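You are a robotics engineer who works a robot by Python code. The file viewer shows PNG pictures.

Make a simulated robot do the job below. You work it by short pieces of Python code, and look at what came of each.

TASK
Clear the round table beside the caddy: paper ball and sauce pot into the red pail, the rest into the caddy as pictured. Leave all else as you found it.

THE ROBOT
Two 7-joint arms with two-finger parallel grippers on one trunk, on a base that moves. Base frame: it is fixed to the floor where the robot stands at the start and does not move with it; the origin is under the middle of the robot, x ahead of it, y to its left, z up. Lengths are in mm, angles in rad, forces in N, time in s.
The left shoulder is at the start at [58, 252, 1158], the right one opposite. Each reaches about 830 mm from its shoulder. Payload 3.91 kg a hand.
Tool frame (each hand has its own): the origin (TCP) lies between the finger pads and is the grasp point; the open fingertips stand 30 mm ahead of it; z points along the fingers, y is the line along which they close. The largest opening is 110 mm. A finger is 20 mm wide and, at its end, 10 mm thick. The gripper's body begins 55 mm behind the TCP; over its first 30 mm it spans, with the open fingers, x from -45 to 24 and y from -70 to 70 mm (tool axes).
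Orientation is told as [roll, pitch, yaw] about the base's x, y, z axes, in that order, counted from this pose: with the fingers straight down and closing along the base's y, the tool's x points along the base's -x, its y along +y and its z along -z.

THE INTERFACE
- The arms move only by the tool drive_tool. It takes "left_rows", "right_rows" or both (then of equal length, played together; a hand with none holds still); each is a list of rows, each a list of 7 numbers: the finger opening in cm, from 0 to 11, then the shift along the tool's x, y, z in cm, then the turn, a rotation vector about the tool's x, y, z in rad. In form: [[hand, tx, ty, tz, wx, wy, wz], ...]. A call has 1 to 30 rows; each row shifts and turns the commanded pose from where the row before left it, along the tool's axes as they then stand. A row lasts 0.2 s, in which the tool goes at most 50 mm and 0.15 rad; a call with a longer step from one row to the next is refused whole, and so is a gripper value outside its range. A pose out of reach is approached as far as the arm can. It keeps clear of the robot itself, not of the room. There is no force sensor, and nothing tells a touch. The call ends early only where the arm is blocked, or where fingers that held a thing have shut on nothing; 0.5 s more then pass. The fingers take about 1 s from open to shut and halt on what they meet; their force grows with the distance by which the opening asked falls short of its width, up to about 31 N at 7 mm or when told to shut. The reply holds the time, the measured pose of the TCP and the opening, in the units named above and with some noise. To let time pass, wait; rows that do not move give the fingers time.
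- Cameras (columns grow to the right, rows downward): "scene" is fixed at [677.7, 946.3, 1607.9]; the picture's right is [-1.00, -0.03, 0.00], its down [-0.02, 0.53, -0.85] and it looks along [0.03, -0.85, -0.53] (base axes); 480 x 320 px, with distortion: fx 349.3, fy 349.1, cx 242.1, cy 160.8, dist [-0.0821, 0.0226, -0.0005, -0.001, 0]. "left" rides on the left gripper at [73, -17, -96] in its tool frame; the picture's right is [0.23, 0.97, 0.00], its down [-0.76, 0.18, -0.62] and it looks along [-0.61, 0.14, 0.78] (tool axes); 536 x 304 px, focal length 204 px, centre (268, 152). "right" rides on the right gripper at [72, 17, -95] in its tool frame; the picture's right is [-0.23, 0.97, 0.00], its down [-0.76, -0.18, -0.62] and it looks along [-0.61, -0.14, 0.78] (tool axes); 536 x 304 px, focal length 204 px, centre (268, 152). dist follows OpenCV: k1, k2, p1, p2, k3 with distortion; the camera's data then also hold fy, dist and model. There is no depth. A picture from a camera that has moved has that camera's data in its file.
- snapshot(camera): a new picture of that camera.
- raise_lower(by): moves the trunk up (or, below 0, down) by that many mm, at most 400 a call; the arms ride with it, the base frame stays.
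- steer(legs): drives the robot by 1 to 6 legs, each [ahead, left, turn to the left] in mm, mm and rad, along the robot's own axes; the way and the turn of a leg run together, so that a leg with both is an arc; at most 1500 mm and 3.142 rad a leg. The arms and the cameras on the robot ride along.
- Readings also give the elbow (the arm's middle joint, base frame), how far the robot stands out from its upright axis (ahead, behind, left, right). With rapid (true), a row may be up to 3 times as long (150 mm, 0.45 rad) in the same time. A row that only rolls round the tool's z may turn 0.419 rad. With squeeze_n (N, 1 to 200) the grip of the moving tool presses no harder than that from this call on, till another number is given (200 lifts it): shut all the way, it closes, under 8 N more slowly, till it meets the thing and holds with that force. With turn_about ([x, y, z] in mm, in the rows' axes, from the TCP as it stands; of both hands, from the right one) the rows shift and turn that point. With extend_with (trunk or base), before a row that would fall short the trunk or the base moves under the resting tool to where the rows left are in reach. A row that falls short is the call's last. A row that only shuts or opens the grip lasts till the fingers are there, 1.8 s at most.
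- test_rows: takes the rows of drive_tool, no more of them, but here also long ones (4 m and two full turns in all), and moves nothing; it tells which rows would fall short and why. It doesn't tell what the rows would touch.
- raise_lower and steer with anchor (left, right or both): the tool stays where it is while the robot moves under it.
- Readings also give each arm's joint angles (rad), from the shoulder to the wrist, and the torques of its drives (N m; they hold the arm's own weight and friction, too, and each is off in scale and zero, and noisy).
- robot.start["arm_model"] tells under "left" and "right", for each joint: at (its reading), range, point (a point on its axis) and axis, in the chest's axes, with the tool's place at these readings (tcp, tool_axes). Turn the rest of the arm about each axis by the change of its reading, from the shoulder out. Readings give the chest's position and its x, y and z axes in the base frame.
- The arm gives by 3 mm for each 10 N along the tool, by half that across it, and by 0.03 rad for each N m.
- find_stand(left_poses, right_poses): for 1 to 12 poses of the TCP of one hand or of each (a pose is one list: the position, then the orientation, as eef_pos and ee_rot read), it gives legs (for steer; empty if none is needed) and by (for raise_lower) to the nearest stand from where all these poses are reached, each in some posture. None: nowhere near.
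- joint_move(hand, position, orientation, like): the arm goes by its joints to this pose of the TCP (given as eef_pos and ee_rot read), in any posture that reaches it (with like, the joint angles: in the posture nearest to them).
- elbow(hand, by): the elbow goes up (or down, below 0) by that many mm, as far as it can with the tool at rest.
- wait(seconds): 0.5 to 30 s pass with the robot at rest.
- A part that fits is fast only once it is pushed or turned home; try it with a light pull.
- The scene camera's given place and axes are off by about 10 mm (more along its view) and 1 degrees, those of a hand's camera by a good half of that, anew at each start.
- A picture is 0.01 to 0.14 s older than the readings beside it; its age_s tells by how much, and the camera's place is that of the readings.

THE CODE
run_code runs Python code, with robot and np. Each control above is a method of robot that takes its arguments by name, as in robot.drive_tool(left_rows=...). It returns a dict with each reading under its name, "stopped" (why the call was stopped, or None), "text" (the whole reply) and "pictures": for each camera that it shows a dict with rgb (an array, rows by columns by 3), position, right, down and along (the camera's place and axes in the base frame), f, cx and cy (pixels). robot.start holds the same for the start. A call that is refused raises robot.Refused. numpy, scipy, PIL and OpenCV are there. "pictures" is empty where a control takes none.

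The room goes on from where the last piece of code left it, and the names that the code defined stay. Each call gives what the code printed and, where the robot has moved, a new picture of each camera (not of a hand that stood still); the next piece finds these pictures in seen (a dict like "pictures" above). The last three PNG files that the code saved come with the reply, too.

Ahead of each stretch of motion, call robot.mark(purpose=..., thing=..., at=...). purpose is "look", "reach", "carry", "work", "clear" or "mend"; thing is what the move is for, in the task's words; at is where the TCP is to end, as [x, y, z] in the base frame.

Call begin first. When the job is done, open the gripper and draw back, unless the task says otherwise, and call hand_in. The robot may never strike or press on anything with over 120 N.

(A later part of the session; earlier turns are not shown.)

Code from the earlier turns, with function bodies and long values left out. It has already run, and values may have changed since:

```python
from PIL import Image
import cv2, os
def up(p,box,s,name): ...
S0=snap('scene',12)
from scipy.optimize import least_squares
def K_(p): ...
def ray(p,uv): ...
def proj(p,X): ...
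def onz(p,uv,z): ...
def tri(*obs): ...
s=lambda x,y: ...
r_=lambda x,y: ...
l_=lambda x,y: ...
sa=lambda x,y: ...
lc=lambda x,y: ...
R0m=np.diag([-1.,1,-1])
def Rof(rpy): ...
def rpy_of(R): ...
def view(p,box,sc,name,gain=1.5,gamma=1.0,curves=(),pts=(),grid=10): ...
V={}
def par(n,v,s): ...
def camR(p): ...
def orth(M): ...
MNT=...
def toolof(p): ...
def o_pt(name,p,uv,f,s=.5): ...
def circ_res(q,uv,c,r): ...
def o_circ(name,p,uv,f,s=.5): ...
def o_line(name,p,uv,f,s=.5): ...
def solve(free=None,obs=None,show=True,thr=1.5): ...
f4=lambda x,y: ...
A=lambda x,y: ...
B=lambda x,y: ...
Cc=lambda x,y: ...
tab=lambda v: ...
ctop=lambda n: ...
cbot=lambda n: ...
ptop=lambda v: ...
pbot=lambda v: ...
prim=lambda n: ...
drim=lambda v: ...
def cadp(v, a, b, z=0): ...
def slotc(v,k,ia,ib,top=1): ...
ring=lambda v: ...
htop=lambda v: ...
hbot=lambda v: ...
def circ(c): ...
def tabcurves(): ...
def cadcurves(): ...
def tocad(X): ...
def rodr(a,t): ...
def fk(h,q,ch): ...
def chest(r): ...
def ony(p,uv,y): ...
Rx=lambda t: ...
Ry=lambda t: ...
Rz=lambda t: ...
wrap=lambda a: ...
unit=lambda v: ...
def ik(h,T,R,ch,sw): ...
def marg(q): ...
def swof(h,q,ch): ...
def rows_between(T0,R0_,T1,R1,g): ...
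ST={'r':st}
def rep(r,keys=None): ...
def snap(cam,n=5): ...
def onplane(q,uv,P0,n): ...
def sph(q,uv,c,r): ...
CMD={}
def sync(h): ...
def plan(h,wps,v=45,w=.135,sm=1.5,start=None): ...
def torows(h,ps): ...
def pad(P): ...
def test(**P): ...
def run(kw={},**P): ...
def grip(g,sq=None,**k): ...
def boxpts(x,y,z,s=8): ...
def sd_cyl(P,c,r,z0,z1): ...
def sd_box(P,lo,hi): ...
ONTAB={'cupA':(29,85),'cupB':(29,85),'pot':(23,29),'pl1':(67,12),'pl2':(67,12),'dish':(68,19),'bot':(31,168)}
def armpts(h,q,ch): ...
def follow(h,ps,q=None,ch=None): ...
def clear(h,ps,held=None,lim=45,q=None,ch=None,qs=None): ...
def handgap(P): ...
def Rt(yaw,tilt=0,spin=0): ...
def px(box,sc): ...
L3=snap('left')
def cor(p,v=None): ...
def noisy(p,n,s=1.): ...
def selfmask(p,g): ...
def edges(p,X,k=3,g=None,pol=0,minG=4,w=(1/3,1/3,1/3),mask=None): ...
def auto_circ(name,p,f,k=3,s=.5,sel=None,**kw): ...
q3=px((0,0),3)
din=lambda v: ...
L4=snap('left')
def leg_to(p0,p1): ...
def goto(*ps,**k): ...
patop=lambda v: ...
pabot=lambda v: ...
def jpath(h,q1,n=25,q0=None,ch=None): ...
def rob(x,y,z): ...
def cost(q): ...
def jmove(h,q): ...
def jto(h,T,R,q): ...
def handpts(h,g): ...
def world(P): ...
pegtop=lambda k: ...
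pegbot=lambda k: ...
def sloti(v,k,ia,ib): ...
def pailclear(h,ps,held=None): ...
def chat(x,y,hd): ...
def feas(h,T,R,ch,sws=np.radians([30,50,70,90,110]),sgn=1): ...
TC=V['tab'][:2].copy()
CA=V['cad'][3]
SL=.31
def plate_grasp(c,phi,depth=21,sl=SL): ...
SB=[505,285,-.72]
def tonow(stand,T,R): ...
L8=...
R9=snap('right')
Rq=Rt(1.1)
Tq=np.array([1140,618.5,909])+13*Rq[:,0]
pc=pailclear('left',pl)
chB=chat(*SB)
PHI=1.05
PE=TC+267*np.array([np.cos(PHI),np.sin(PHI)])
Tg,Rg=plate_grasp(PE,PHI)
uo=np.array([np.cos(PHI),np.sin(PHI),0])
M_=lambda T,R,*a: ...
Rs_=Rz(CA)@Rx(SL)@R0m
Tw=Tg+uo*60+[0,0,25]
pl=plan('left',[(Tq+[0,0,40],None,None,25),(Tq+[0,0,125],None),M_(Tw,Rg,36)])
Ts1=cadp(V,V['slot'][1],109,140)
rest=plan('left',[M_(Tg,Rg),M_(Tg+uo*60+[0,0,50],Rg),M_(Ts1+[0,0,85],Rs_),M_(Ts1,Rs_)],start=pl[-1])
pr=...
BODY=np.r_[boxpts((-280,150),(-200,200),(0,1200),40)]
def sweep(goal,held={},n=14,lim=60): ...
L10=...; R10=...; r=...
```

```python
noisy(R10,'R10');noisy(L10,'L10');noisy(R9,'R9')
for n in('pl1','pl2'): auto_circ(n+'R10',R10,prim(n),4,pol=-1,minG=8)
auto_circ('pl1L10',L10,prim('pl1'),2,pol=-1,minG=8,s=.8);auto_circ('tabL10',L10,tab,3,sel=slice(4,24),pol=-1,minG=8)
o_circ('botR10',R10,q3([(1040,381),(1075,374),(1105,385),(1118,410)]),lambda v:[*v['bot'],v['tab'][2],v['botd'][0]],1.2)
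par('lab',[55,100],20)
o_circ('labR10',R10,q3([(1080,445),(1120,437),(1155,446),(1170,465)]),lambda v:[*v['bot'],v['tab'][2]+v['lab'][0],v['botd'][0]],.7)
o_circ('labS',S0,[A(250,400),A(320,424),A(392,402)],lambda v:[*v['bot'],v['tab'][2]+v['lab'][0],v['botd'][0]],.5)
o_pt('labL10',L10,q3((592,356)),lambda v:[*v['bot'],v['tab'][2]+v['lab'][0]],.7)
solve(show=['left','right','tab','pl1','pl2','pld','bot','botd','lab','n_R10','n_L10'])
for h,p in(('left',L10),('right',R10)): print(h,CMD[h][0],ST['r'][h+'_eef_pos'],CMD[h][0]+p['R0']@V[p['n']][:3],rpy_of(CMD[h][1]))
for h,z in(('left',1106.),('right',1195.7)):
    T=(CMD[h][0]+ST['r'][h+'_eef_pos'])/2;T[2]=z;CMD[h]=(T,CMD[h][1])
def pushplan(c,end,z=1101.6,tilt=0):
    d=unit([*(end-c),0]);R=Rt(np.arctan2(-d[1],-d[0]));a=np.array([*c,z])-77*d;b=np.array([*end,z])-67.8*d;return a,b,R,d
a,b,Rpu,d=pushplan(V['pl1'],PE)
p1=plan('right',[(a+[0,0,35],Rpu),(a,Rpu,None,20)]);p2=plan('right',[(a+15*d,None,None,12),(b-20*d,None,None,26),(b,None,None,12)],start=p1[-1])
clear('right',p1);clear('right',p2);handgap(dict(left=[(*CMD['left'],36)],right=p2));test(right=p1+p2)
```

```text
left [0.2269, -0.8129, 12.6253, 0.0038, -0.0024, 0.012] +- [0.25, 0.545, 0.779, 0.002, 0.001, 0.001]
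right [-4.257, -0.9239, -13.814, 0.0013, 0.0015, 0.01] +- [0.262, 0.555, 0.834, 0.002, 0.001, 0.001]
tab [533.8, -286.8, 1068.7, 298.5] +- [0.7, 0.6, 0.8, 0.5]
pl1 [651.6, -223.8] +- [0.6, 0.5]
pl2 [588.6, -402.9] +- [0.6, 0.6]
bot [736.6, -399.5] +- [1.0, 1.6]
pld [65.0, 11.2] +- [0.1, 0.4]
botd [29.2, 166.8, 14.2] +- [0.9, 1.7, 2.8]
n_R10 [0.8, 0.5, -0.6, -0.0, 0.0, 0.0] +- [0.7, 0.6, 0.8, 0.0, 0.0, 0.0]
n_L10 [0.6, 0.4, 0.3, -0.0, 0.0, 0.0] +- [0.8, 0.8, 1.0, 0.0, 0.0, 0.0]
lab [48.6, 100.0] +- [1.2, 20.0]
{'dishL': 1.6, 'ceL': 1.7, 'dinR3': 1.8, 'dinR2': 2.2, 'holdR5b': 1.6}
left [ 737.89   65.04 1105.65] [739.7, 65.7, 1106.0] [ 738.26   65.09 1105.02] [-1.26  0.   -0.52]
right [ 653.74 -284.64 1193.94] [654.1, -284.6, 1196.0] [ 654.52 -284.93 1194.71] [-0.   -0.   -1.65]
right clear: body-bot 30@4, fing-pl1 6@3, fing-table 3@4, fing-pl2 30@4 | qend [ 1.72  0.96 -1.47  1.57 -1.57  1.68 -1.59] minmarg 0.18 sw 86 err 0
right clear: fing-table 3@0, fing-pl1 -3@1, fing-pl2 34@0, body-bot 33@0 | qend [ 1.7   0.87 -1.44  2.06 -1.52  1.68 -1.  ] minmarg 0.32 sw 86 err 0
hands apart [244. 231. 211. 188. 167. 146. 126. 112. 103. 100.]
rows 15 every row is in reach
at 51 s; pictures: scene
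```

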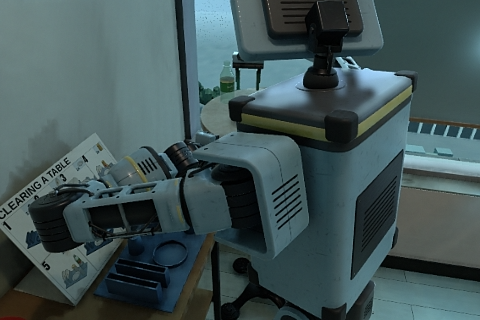

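```python
ZT=1068.6;TC=V['tab'][:2].copy();PE=TC+266*np.array([np.cos(PHI),np.sin(PHI)])
a,b,Rpu,d=pushplan(V['pl1'],PE,1102.5)
p1=plan('right',[(a+[0,0,35],Rpu),(a,Rpu,None,20)]);p2=plan('right',[(a+15*d,None,None,12),(b-20*d,None,None,24),(b,None,None,12)],start=p1[-1])
robot.mark(purpose='reach',thing='first plate',at=a.tolist());r=run(right=p1)
assert not r['bad'] and abs(r['right_eef_pos'][2]-a[2])<3
robot.mark(purpose='work',thing='first plate',at=b.tolist());r=run(right=p2)
R11=snap('right');L11=snap('left');R11['g']=60;L11['g']=36
cv_=[circ(V['tab']),circ([*PE,ZT+11.2,65])]
view(cor(R11),(0,0,536,240),3,'c.png',gain=1.2,curves=cv_);view(cor(L11),(160,0,360,200),7,'b.png',gain=1.1,curves=cv_)
```

```text
t 52.6 stopped None
left [739.3, 65.0, 1107.0] [-1.264, -0.001, -0.519] gap 36.0 q [ 1.45  0.78 -1.63  2.33 -2.49  0.32 -0.92] elb [1009.  474. 1188.] sw 87
right [645.1, -302.0, 1101.2] [-0.003, -0.002, -1.661] gap 60.2 q [ 1.71  0.96 -1.47  1.57 -1.57  1.68 -1.59] elb [ 344. -242. 1262.] sw 86
base [513.1, 290.4, -0.717] chest [499.6, 298.2, 1259.0] [0.7478, -0.6487, -0.1412] travel [-510.0, 5.0] out [550.0, 280.0, 529.0, 576.0]
{"right joints allow a turn about the tool's z of": [4.538, -1.396]}
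t 55.2 stopped None
left [739.3, 65.0, 1106.9] [-1.264, 0.001, -0.519] gap 36.0 q [ 1.45  0.78 -1.63  2.33 -2.49  0.32 -0.92] elb [1009.  474. 1188.] sw 87
right [660.6, -124.1, 1101.8] [-0.001, -0.002, -1.661] gap 60.2 q [ 1.72  0.87 -1.47  2.05 -1.52  1.67 -1.  ] elb [ 376. -238. 1258.] sw 87
base [513.1, 290.4, -0.717] chest [499.4, 298.4, 1259.2] [0.7479, -0.6488, -0.14] travel [-510.0, 5.0] out [445.0, 280.0, 529.0, 553.0]
{"right joints allow a turn about the tool's z of": [4.014, -1.92]}
at 55 s; pictures: scene, right, c.png, b.png
```

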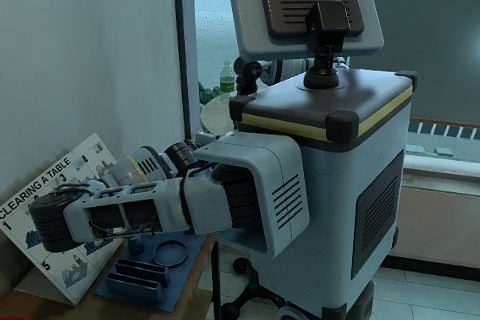

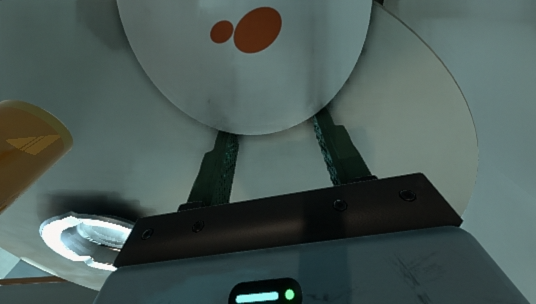

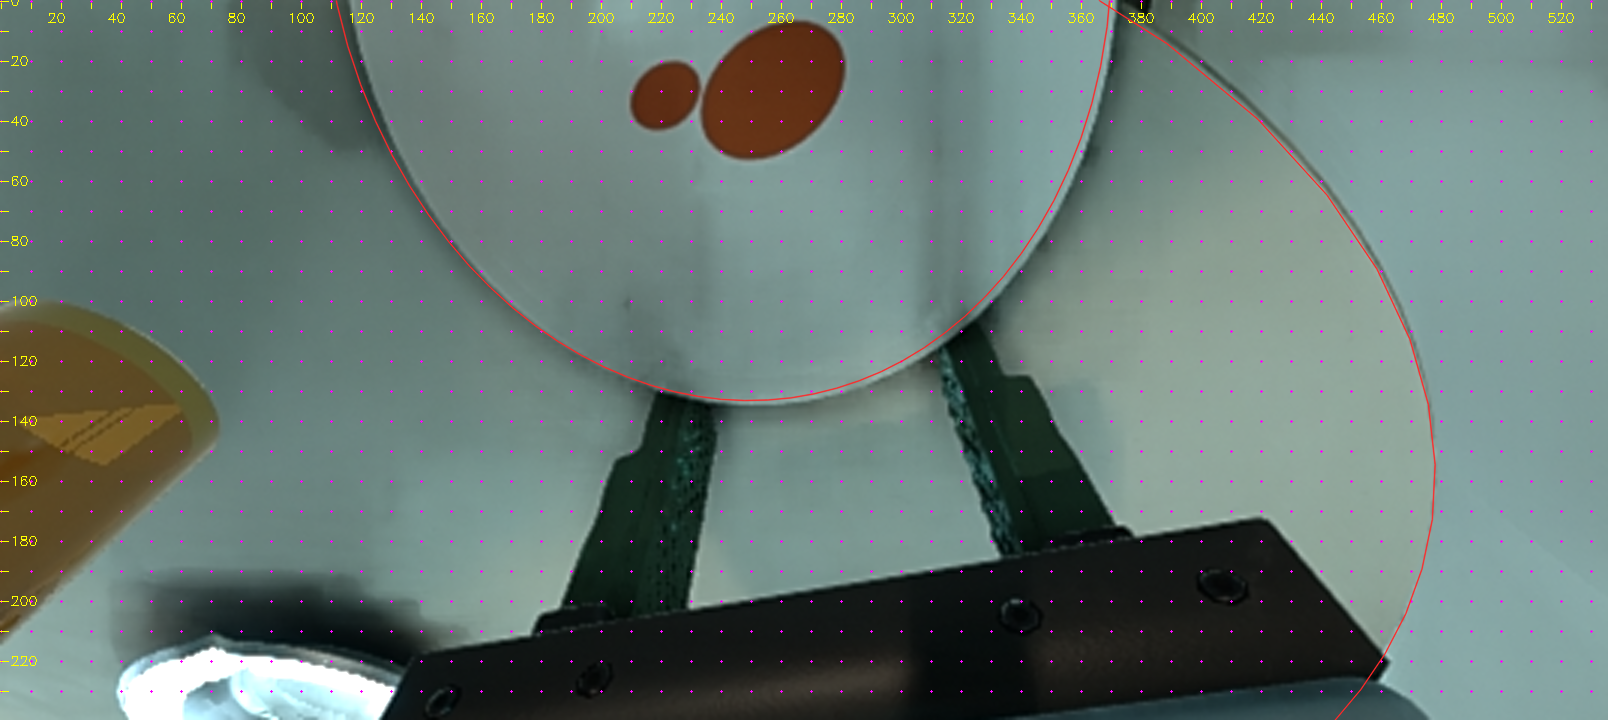

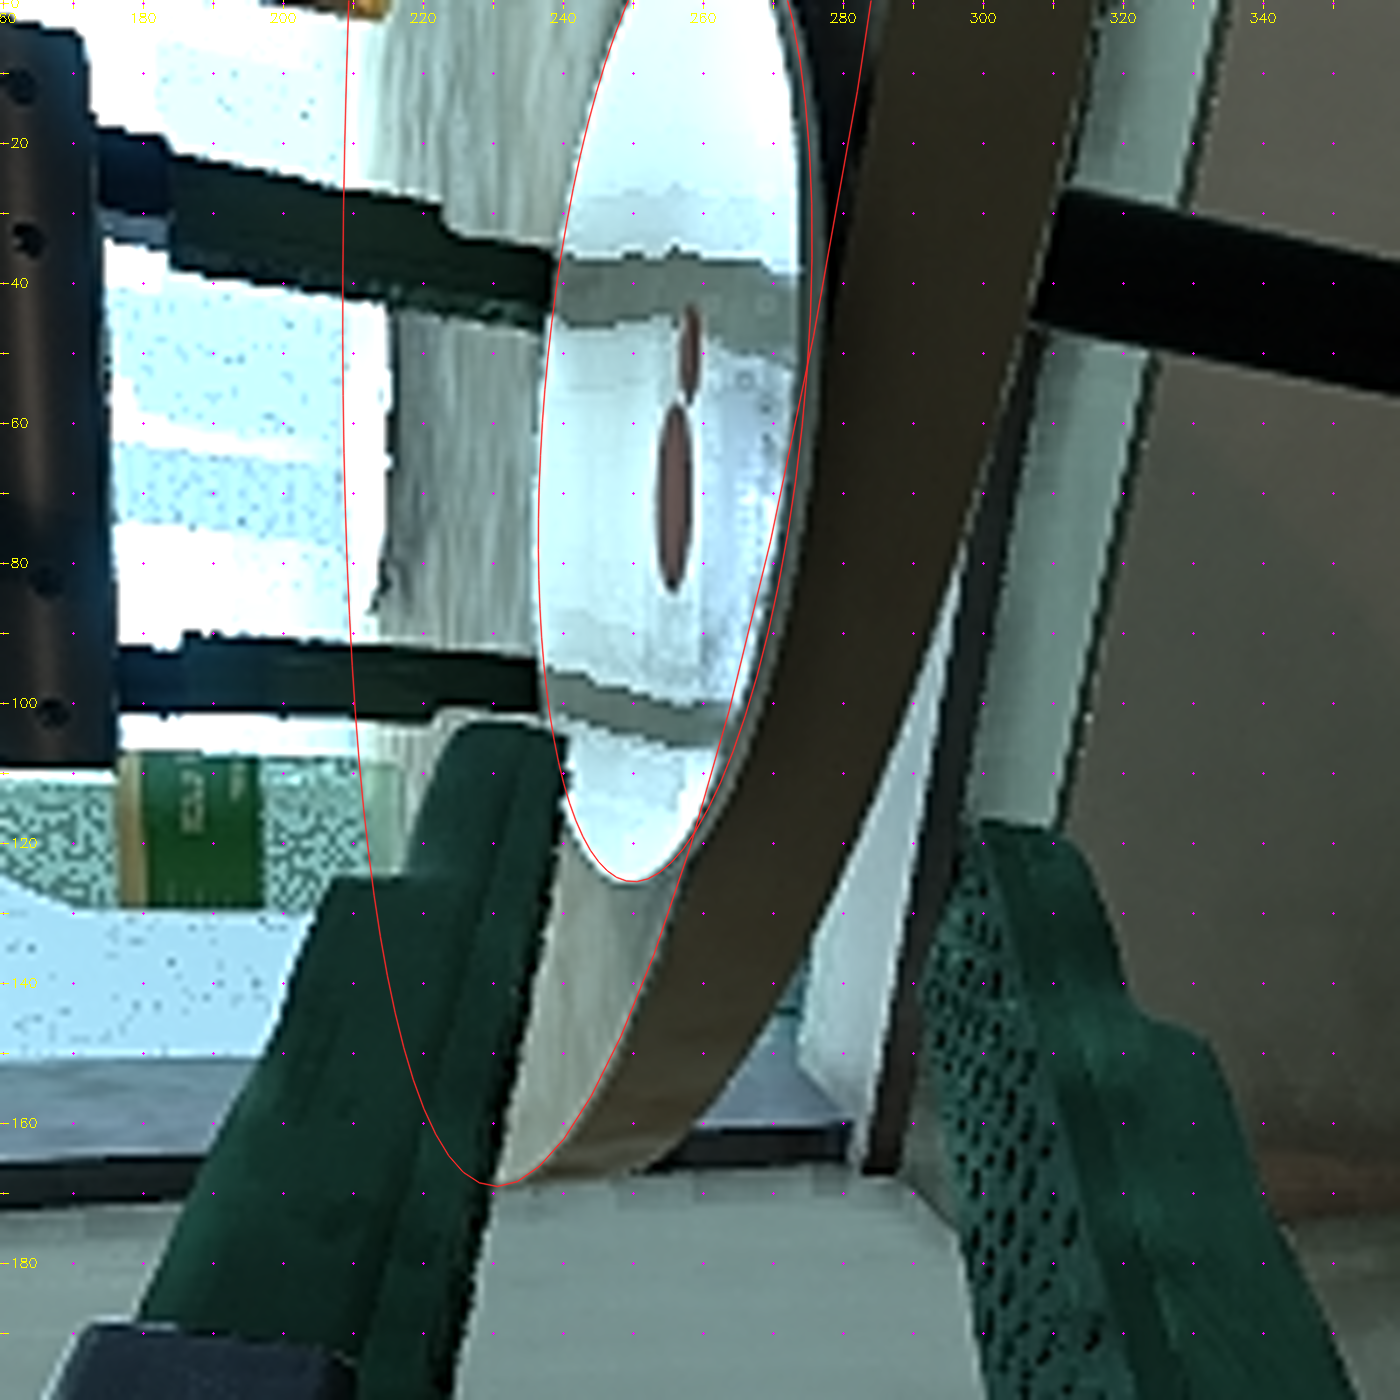

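```python
noisy(R11,'R11');noisy(L11,'L11');par('pe',PE,5)
e1=auto_circ('peR11',R11,prim('pe'),6,pol=-1,minG=6);e2=auto_circ('peL11',L11,prim('pe'),4,pol=-1,minG=10);auto_circ('tabR11',R11,tab,4,s=.8);auto_circ('tabL11',L11,tab,3,sel=slice(-6,None),pol=-1,minG=8)
solve(free=['pe','n_R11','n_L11'],obs=['peR11','peL11','tabR11','tabL11'])
print('stain',tri((cor(R11),q3((773,90))),(cor(L11),px((160,0),7)((674,497)))),tri((cor(R11),q3((665,95))),(cor(L11),px((160,0),7)((690,355)))))
def rect(p,c,z,half=75,sc=5):
    g=np.arange(-half,half,1/sc);X,Y=np.meshgrid(g,g);u=proj(cor(p),np.c_[X.ravel()+c[0],Y.ravel()+c[1],np.full(X.size,z)]).reshape(*X.shape,2).astype(np.float32)
    return cv2.remap(p['f32'],u[...,0],u[...,1],cv2.INTER_CUBIC)
ims=[]
for p,c in((L3,V['pl1']),(L4,V['pl1']),(R10,V['pl1'])):
    im=rect(p,c,ZT+7,sc=4)[...,0];g=np.hypot(*np.meshgrid(np.arange(-75,75,.25),np.arange(-75,75,.25)));m=np.median(im[(g<58)&(im>np.percentile(im[g<58],90)*.8)]);ims.append(np.clip(128+(im-m)*8,0,255).astype(np.uint8))
Image.fromarray(np.hstack(ims)).save('a.png')
```

```text
pe [666.8, -58.6] +- [0.5, 0.6]
n_R11 [0.1, 0.6, -0.3, -0.0, -0.0, -0.0] +- [0.6, 0.4, 0.3, 0.0, 0.0, 0.0]
n_L11 [0.2, 0.3, -0.3, -0.0, 0.0, -0.0] +- [0.4, 0.6, 0.9, 0.0, 0.0, 0.0]
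{}
stain (array([ 672.59,  -59.34, 1072.36]), [array([-0.3,  0.1]), array([-0. ,  0.2])]) (array([ 653.21,  -53.6 , 1072.36]), [array([ 0.2, -0. ]), array([-0. , -0.1])])
at 55 s; pictures: a.png
```

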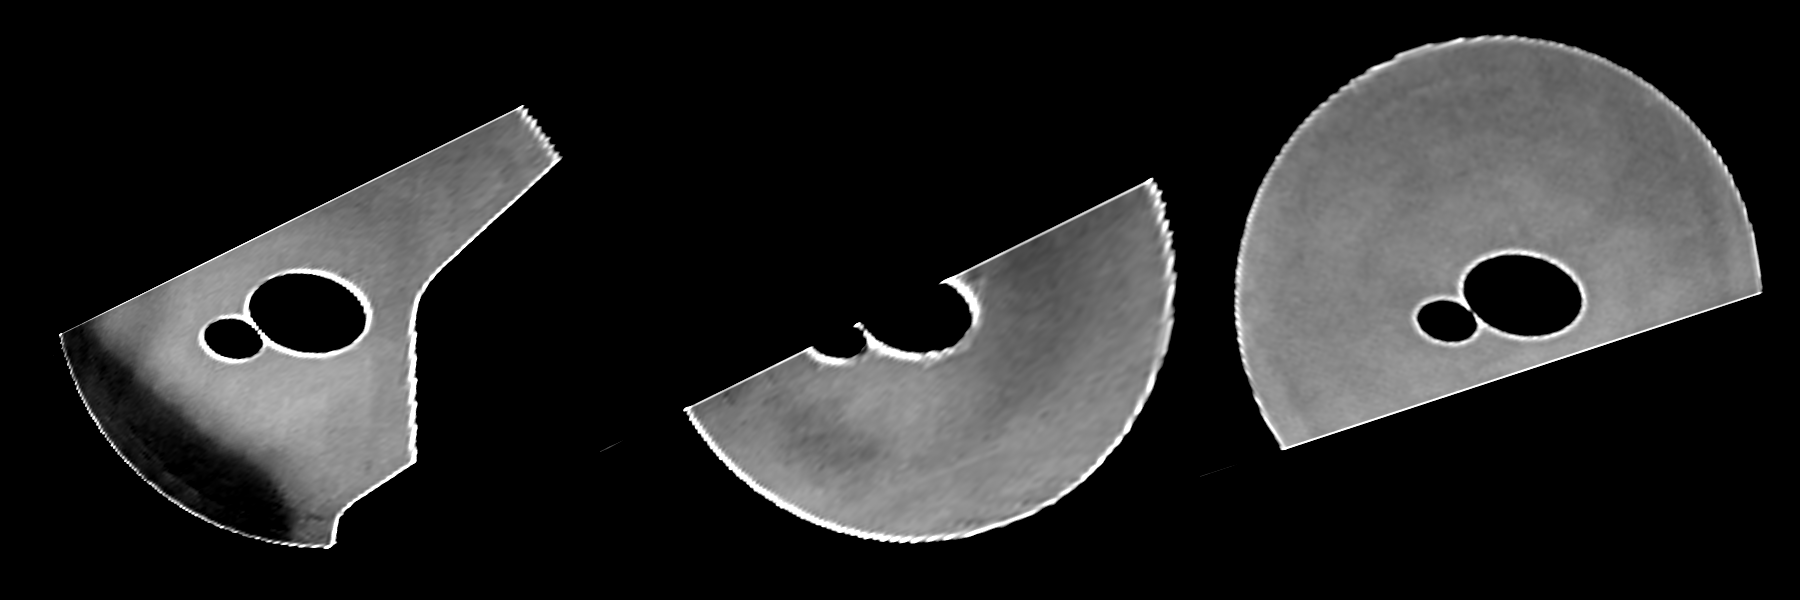

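```python
SL=.27
def plate_grasp(c,phi,depth=23,sl=.27):
    u=np.array([np.cos(phi),np.sin(phi),0]);R=Rz(phi-np.pi/2)@Rx(-(np.pi/2-sl))@R0m
    return np.array([*c,ZT+10.3])+65*u+R[:,2]*(depth-30),R
ONTAB.pop('pl1');ONTAB['pe']=(65,11)
Tg,Rg=plate_grasp(V['pe'],PHI)
PE2=TC+267*np.array([np.cos(PHI),np.sin(PHI)])
a2,b2,Rp2,d2=pushplan(V['pl2'],PE2,1103)
pl=plan('left',[(Tg-Rg[:,2]*32,Rg,None,25),(Tg,Rg,None,12)])
pr=plan('right',[(b-12*d+[0,0,12],None,None,20),(b-60*d+[0,0,45],None),(a2+[0,0,45],Rp2),(a2,Rp2,None,20)])
clear('left',pl);clear('right',pr);handgap(dict(left=pl,right=pr))
robot.mark(purpose='reach',thing='first plate',at=Tg.tolist())
if test(left=pl,right=pr):
    r=run(left=pl,right=pr);L12=snap('left');L12['g']=36
    T_,R_=toolof(L12);print(T_-Tg)
    view(cor(L12),(160,0,360,220),6,'b.png',gain=1.1,curves=[circ(V['tab']),circ(prim('pe')(V)),[T_+R_@v for v in([10,0,-30],[10,0,30],[-10,0,30],[-10,0,-30])]])
```

```text
left clear: fing-pe 8@3, fing-table 12@5 | qend [ 1.29  0.54 -1.56  2.16 -2.62  0.37 -0.9 ] minmarg 0.20 sw 78 err 0
right clear: fing-table 4@12, fing-pe 2@0, fing-pl2 6@12, body-bot 43@5 | qend [ 1.74  0.85 -1.47  0.77 -1.64  1.67 -2.15] minmarg 0.24 sw 84 err 0
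hands apart [104. 122. 154. 180. 207. 239. 274. 311. 349. 378. 379. 372. 370.]
rows 13 every row is in reach
t 58.2 stopped None
left [703.9, 3.5, 1082.0] [-1.298, -0.002, -0.519] gap 36.0 q [ 1.23  0.54 -1.49  2.16 -2.53  0.41 -1.03] elb [ 978.  408. 1117.] sw 75
right [572.6, -479.1, 1102.1] [0.004, 0.001, -1.788] gap 60.2 q [ 1.73  0.85 -1.46  0.77 -1.65  1.67 -2.15] elb [ 382. -234. 1265.] sw 83
base [513.1, 290.4, -0.717] chest [499.4, 298.4, 1259.2] [0.7479, -0.6488, -0.1401] travel [-510.0, 5.0] out [611.0, 280.0, 460.0, 588.0]
{"left joints allow a turn about the tool's z of": [2.269, -4.189], "right joints allow a turn about the tool's z of": [5.061, -0.698]}
[-0.11 -1.74 -0.33]
at 58 s; pictures: scene, right, left, b.png
```

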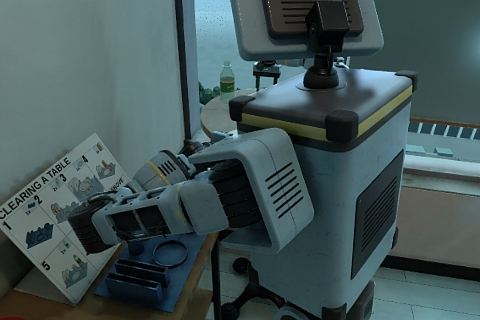

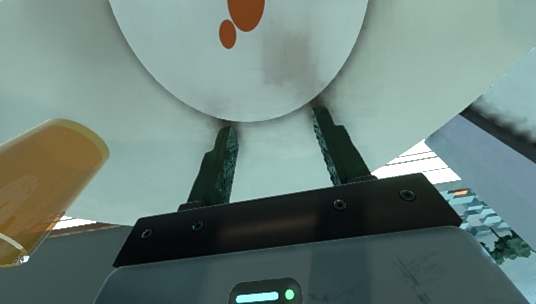

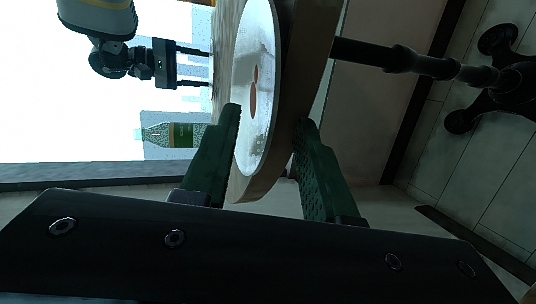

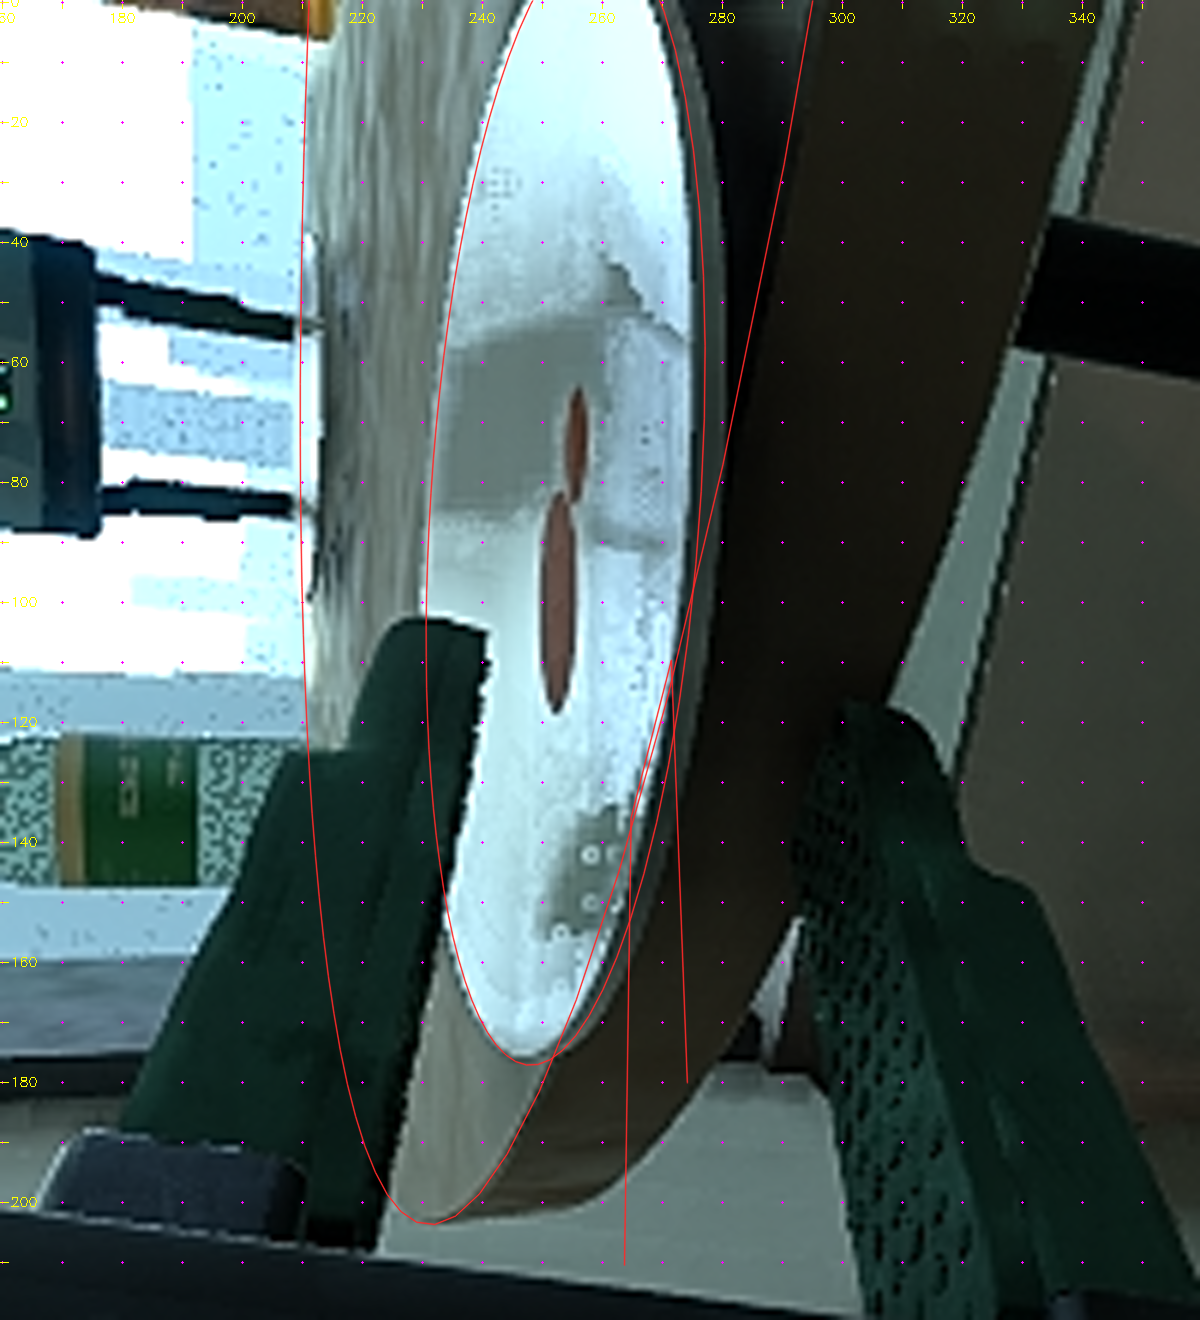

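```python
r=grip(dict(left=0),sq=28)
L13=snap('left');L13['g']=3
def toolcam(p):
    q={k:v for k,v in p.items() if k not in('n','Rc')};t,M=MNT[p['cam']];q['position']=t.copy();q['R0']=M;q['right'],q['down'],q['along']=M.T;return q
def circ3(c,n,r,N=73):
    n=unit(n);e1=unit(np.cross(n,[1,0,0]) if abs(n[0])<.9 else np.cross(n,[0,1,0]));e2=np.cross(n,e1);t=np.linspace(0,2*np.pi,N);return np.array(c)+r*(np.cos(t)[:,None]*e1+np.sin(t)[:,None]*e2)
def curve_res(q,X,uv):
    u=proj(q,X);a=u[:-1];dd=u[1:]-a;w=uv[:,None]-a;t=np.clip((w*dd).sum(2)/((dd*dd).sum(1)+1e-12),0,1);D=np.linalg.norm(w-t[...,None]*dd,axis=2);j=D.argmin(1);i=np.arange(len(uv))
    return D[i,j]*np.sign(dd[j,0]*w[i,j,1]-dd[j,1]*w[i,j,0])
pn=lambda x:Rz(x[4])@np.array([0,-np.cos(x[3]),-np.sin(x[3])])
def fitplate(p,x0,ks=(8,4,3),minG=8,pol=-1,name='b.png',gain=1.1,mask=None):
    tp=toolcam(p);q=cor(tp);x=np.array(x0,float)
    for k in ks:
        E=edges(tp,circ3(x[:3],pn(x),65,145),k,pol=pol,minG=minG,mask=mask)
        s=least_squares(lambda y:np.r_[curve_res(q,circ3(y[:3],pn(y),65,361),E)/.5,(y-x0)/[4,2,4,.15,.05]],x,loss='soft_l1',x_scale=[1,1,1,.02,.02]);x=s.x
    print('plate in hand',x.round(3).tolist(),'n',len(E),'rms',np.sqrt(np.mean(s.fun[:-5]**2))*.5,'sd',np.sqrt(np.diag(np.linalg.inv(s.jac.T@s.jac))).round(3).tolist())
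    view(q,(160,0,360,220),5,name,gain=gain,curves=[circ3(x[:3],pn(x),65)],pts=q['position']+ray(q,E[::2])*100);return x
x0=np.r_[Rg.T@(np.array(prim('pe')(V)[:3])-Tg),SL,0];print(x0)
fitplate(L12,x0);xp=fitplate(L13,x0)
```

```text
t 59.0 stopped None
left [703.9, 3.5, 1082.2] [-1.298, -0.004, -0.519] gap 3.5 q [ 1.23  0.54 -1.49  2.16 -2.53  0.41 -1.03] elb [ 978.  408. 1117.] sw 75
right [572.4, -479.1, 1102.0] [0.004, 0.001, -1.789] gap 60.2 q [ 1.73  0.85 -1.46  0.77 -1.65  1.67 -2.15] elb [ 382. -234. 1265.] sw 83
base [513.1, 290.4, -0.717] chest [499.3, 298.4, 1259.2] [0.7479, -0.6488, -0.1401] travel [-510.0, 5.0] out [611.0, 280.0, 460.0, 588.0]
{"left joints allow a turn about the tool's z of": [2.269, -4.189]}
[ -0.   -18.25  69.39   0.27   0.  ]
plate in hand [0.516, -19.417, 69.588, 0.275, -0.002] n 91 rms 0.14672635485453736 sd [0.298, 0.053, 0.352, 0.001, 0.002]
plate in hand [0.325, -19.444, 69.777, 0.281, -0.007] n 77 rms 0.18350117120208487 sd [0.311, 0.118, 1.791, 0.003, 0.002]
at 59 s; pictures: scene, left, b.png
```

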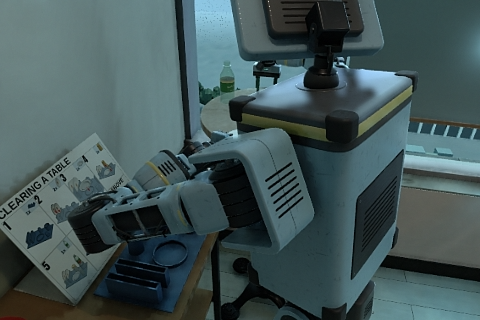

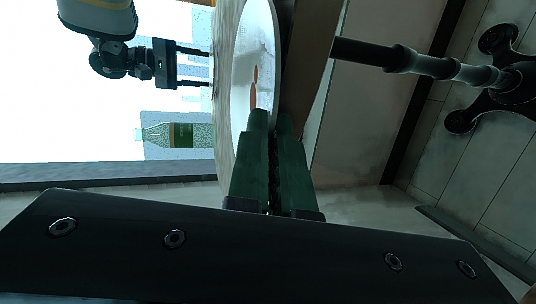

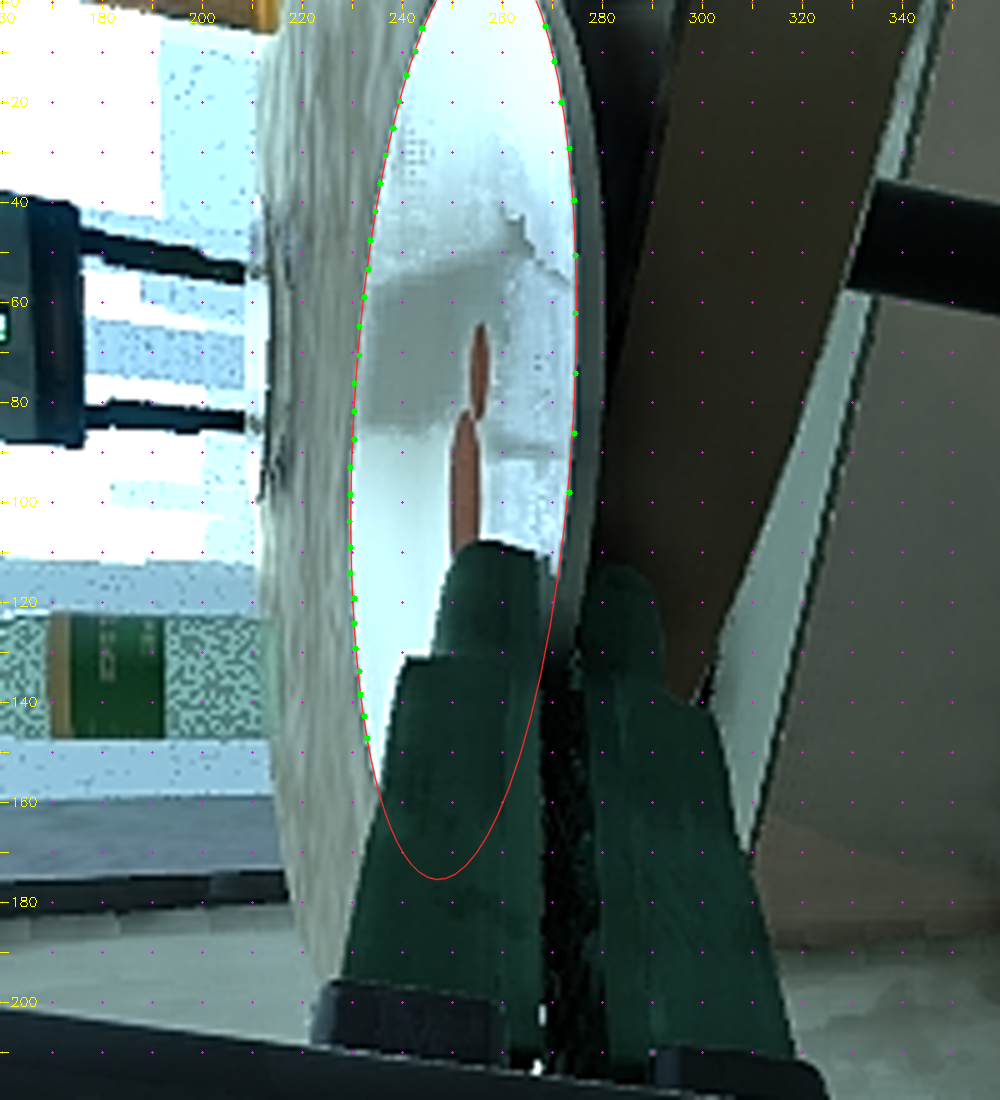

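```python
ONTAB.pop('pe',None)
def plate_pose(x,da,zc,k,db=0):
    CA=V['cad'][3];n=pn(x);ex=unit(np.array([1.,0,0])-n*n[0]);Mt=np.stack([ex,-n,np.cross(ex,-n)],1)
    R=Rz(CA)@R0m@Mt.T;c=cadp(V,V['slot'][k]+da,(V['slot'][2]+V['slot'][3])/2+db,zc);return c-R@x[:3],R
def platepts(x): return np.r_[circ3(x[:3],pn(x),65),circ3(x[:3]-11*pn(x),pn(x),37)]
Th,Rh=plate_pose(xp,-4,55.6+65+10,1)
robot.mark(purpose='carry',thing='first plate',at=plate_pose(xp,-5.6,67,1)[0].tolist())
pl=plan('left',[(Tg+uo*8+[0,0,18],None,None,12),(Tg+uo*45+[0,0,35],Rg@Rx(-.12),None,28),(Th+[0,0,35],Rh,None,35),(Th,Rh,None,18)],w=.12)
clear('left',pl,platepts(xp));print(np.array([rpy_of(p[1]) for p in pl])[[0,2,4,6,-1]])
if test(left=pl):
    r=run(left=pl);L14=snap('left');L14['g']=3;S14=snap('scene',8)
    xp2=fitplate(L14,xp,gain=1.6)
    T_,R_=toolof(L14);pc_=circ3(T_+R_@xp2[:3],R_@pn(xp2),65)
    view(cor(L14),(100,0,440,220),5,'c.png',gain=2,curves=cadcurves());view(cor(S14),(60,170,240,320),7,'a.png',gain=2,curves=cadcurves()+[pc_])
```

```text
left clear: fing-table 10@0, held-table 4@0, held-slot1 10@18, held-slot0 36@18 | qend [ 2.03  1.27 -1.99  2.38 -1.59  1.71 -1.56] minmarg 0.06 sw 98 err 0
[[-1.3  -0.   -0.52]
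 [-1.25 -0.   -0.52]
 [-1.05  0.02 -0.5 ]
 [-0.81  0.04 -0.45]
 [ 0.28  0.   -0.23]]
rows 19 every row is in reach
t 63.3 stopped None
left [945.1, 376.5, 1056.5] [0.279, 0.003, -0.223] gap 3.4 q [ 1.96  1.28 -1.91  2.38 -1.59  1.73 -1.56] elb [ 975.  628. 1275.] sw 96
right [572.5, -479.1, 1102.2] [0.004, 0.001, -1.789] gap 60.2 q [ 1.73  0.85 -1.46  0.77 -1.65  1.67 -2.15] elb [ 382. -234. 1265.] sw 83
base [513.1, 290.4, -0.717] chest [499.4, 298.4, 1259.2] [0.7479, -0.6489, -0.1399] travel [-510.0, 5.0] out [611.0, 280.0, 631.0, 588.0]
{"left joints allow a turn about the tool's z of": [1.396, -4.538]}
plate in hand [1.893, -18.139, 64.265, 0.296, -0.006] n 73 rms 0.19463099947634668 sd [0.322, 0.116, 1.951, 0.003, 0.003]
at 63 s; pictures: scene, left, b.png, c.png, a.png
```

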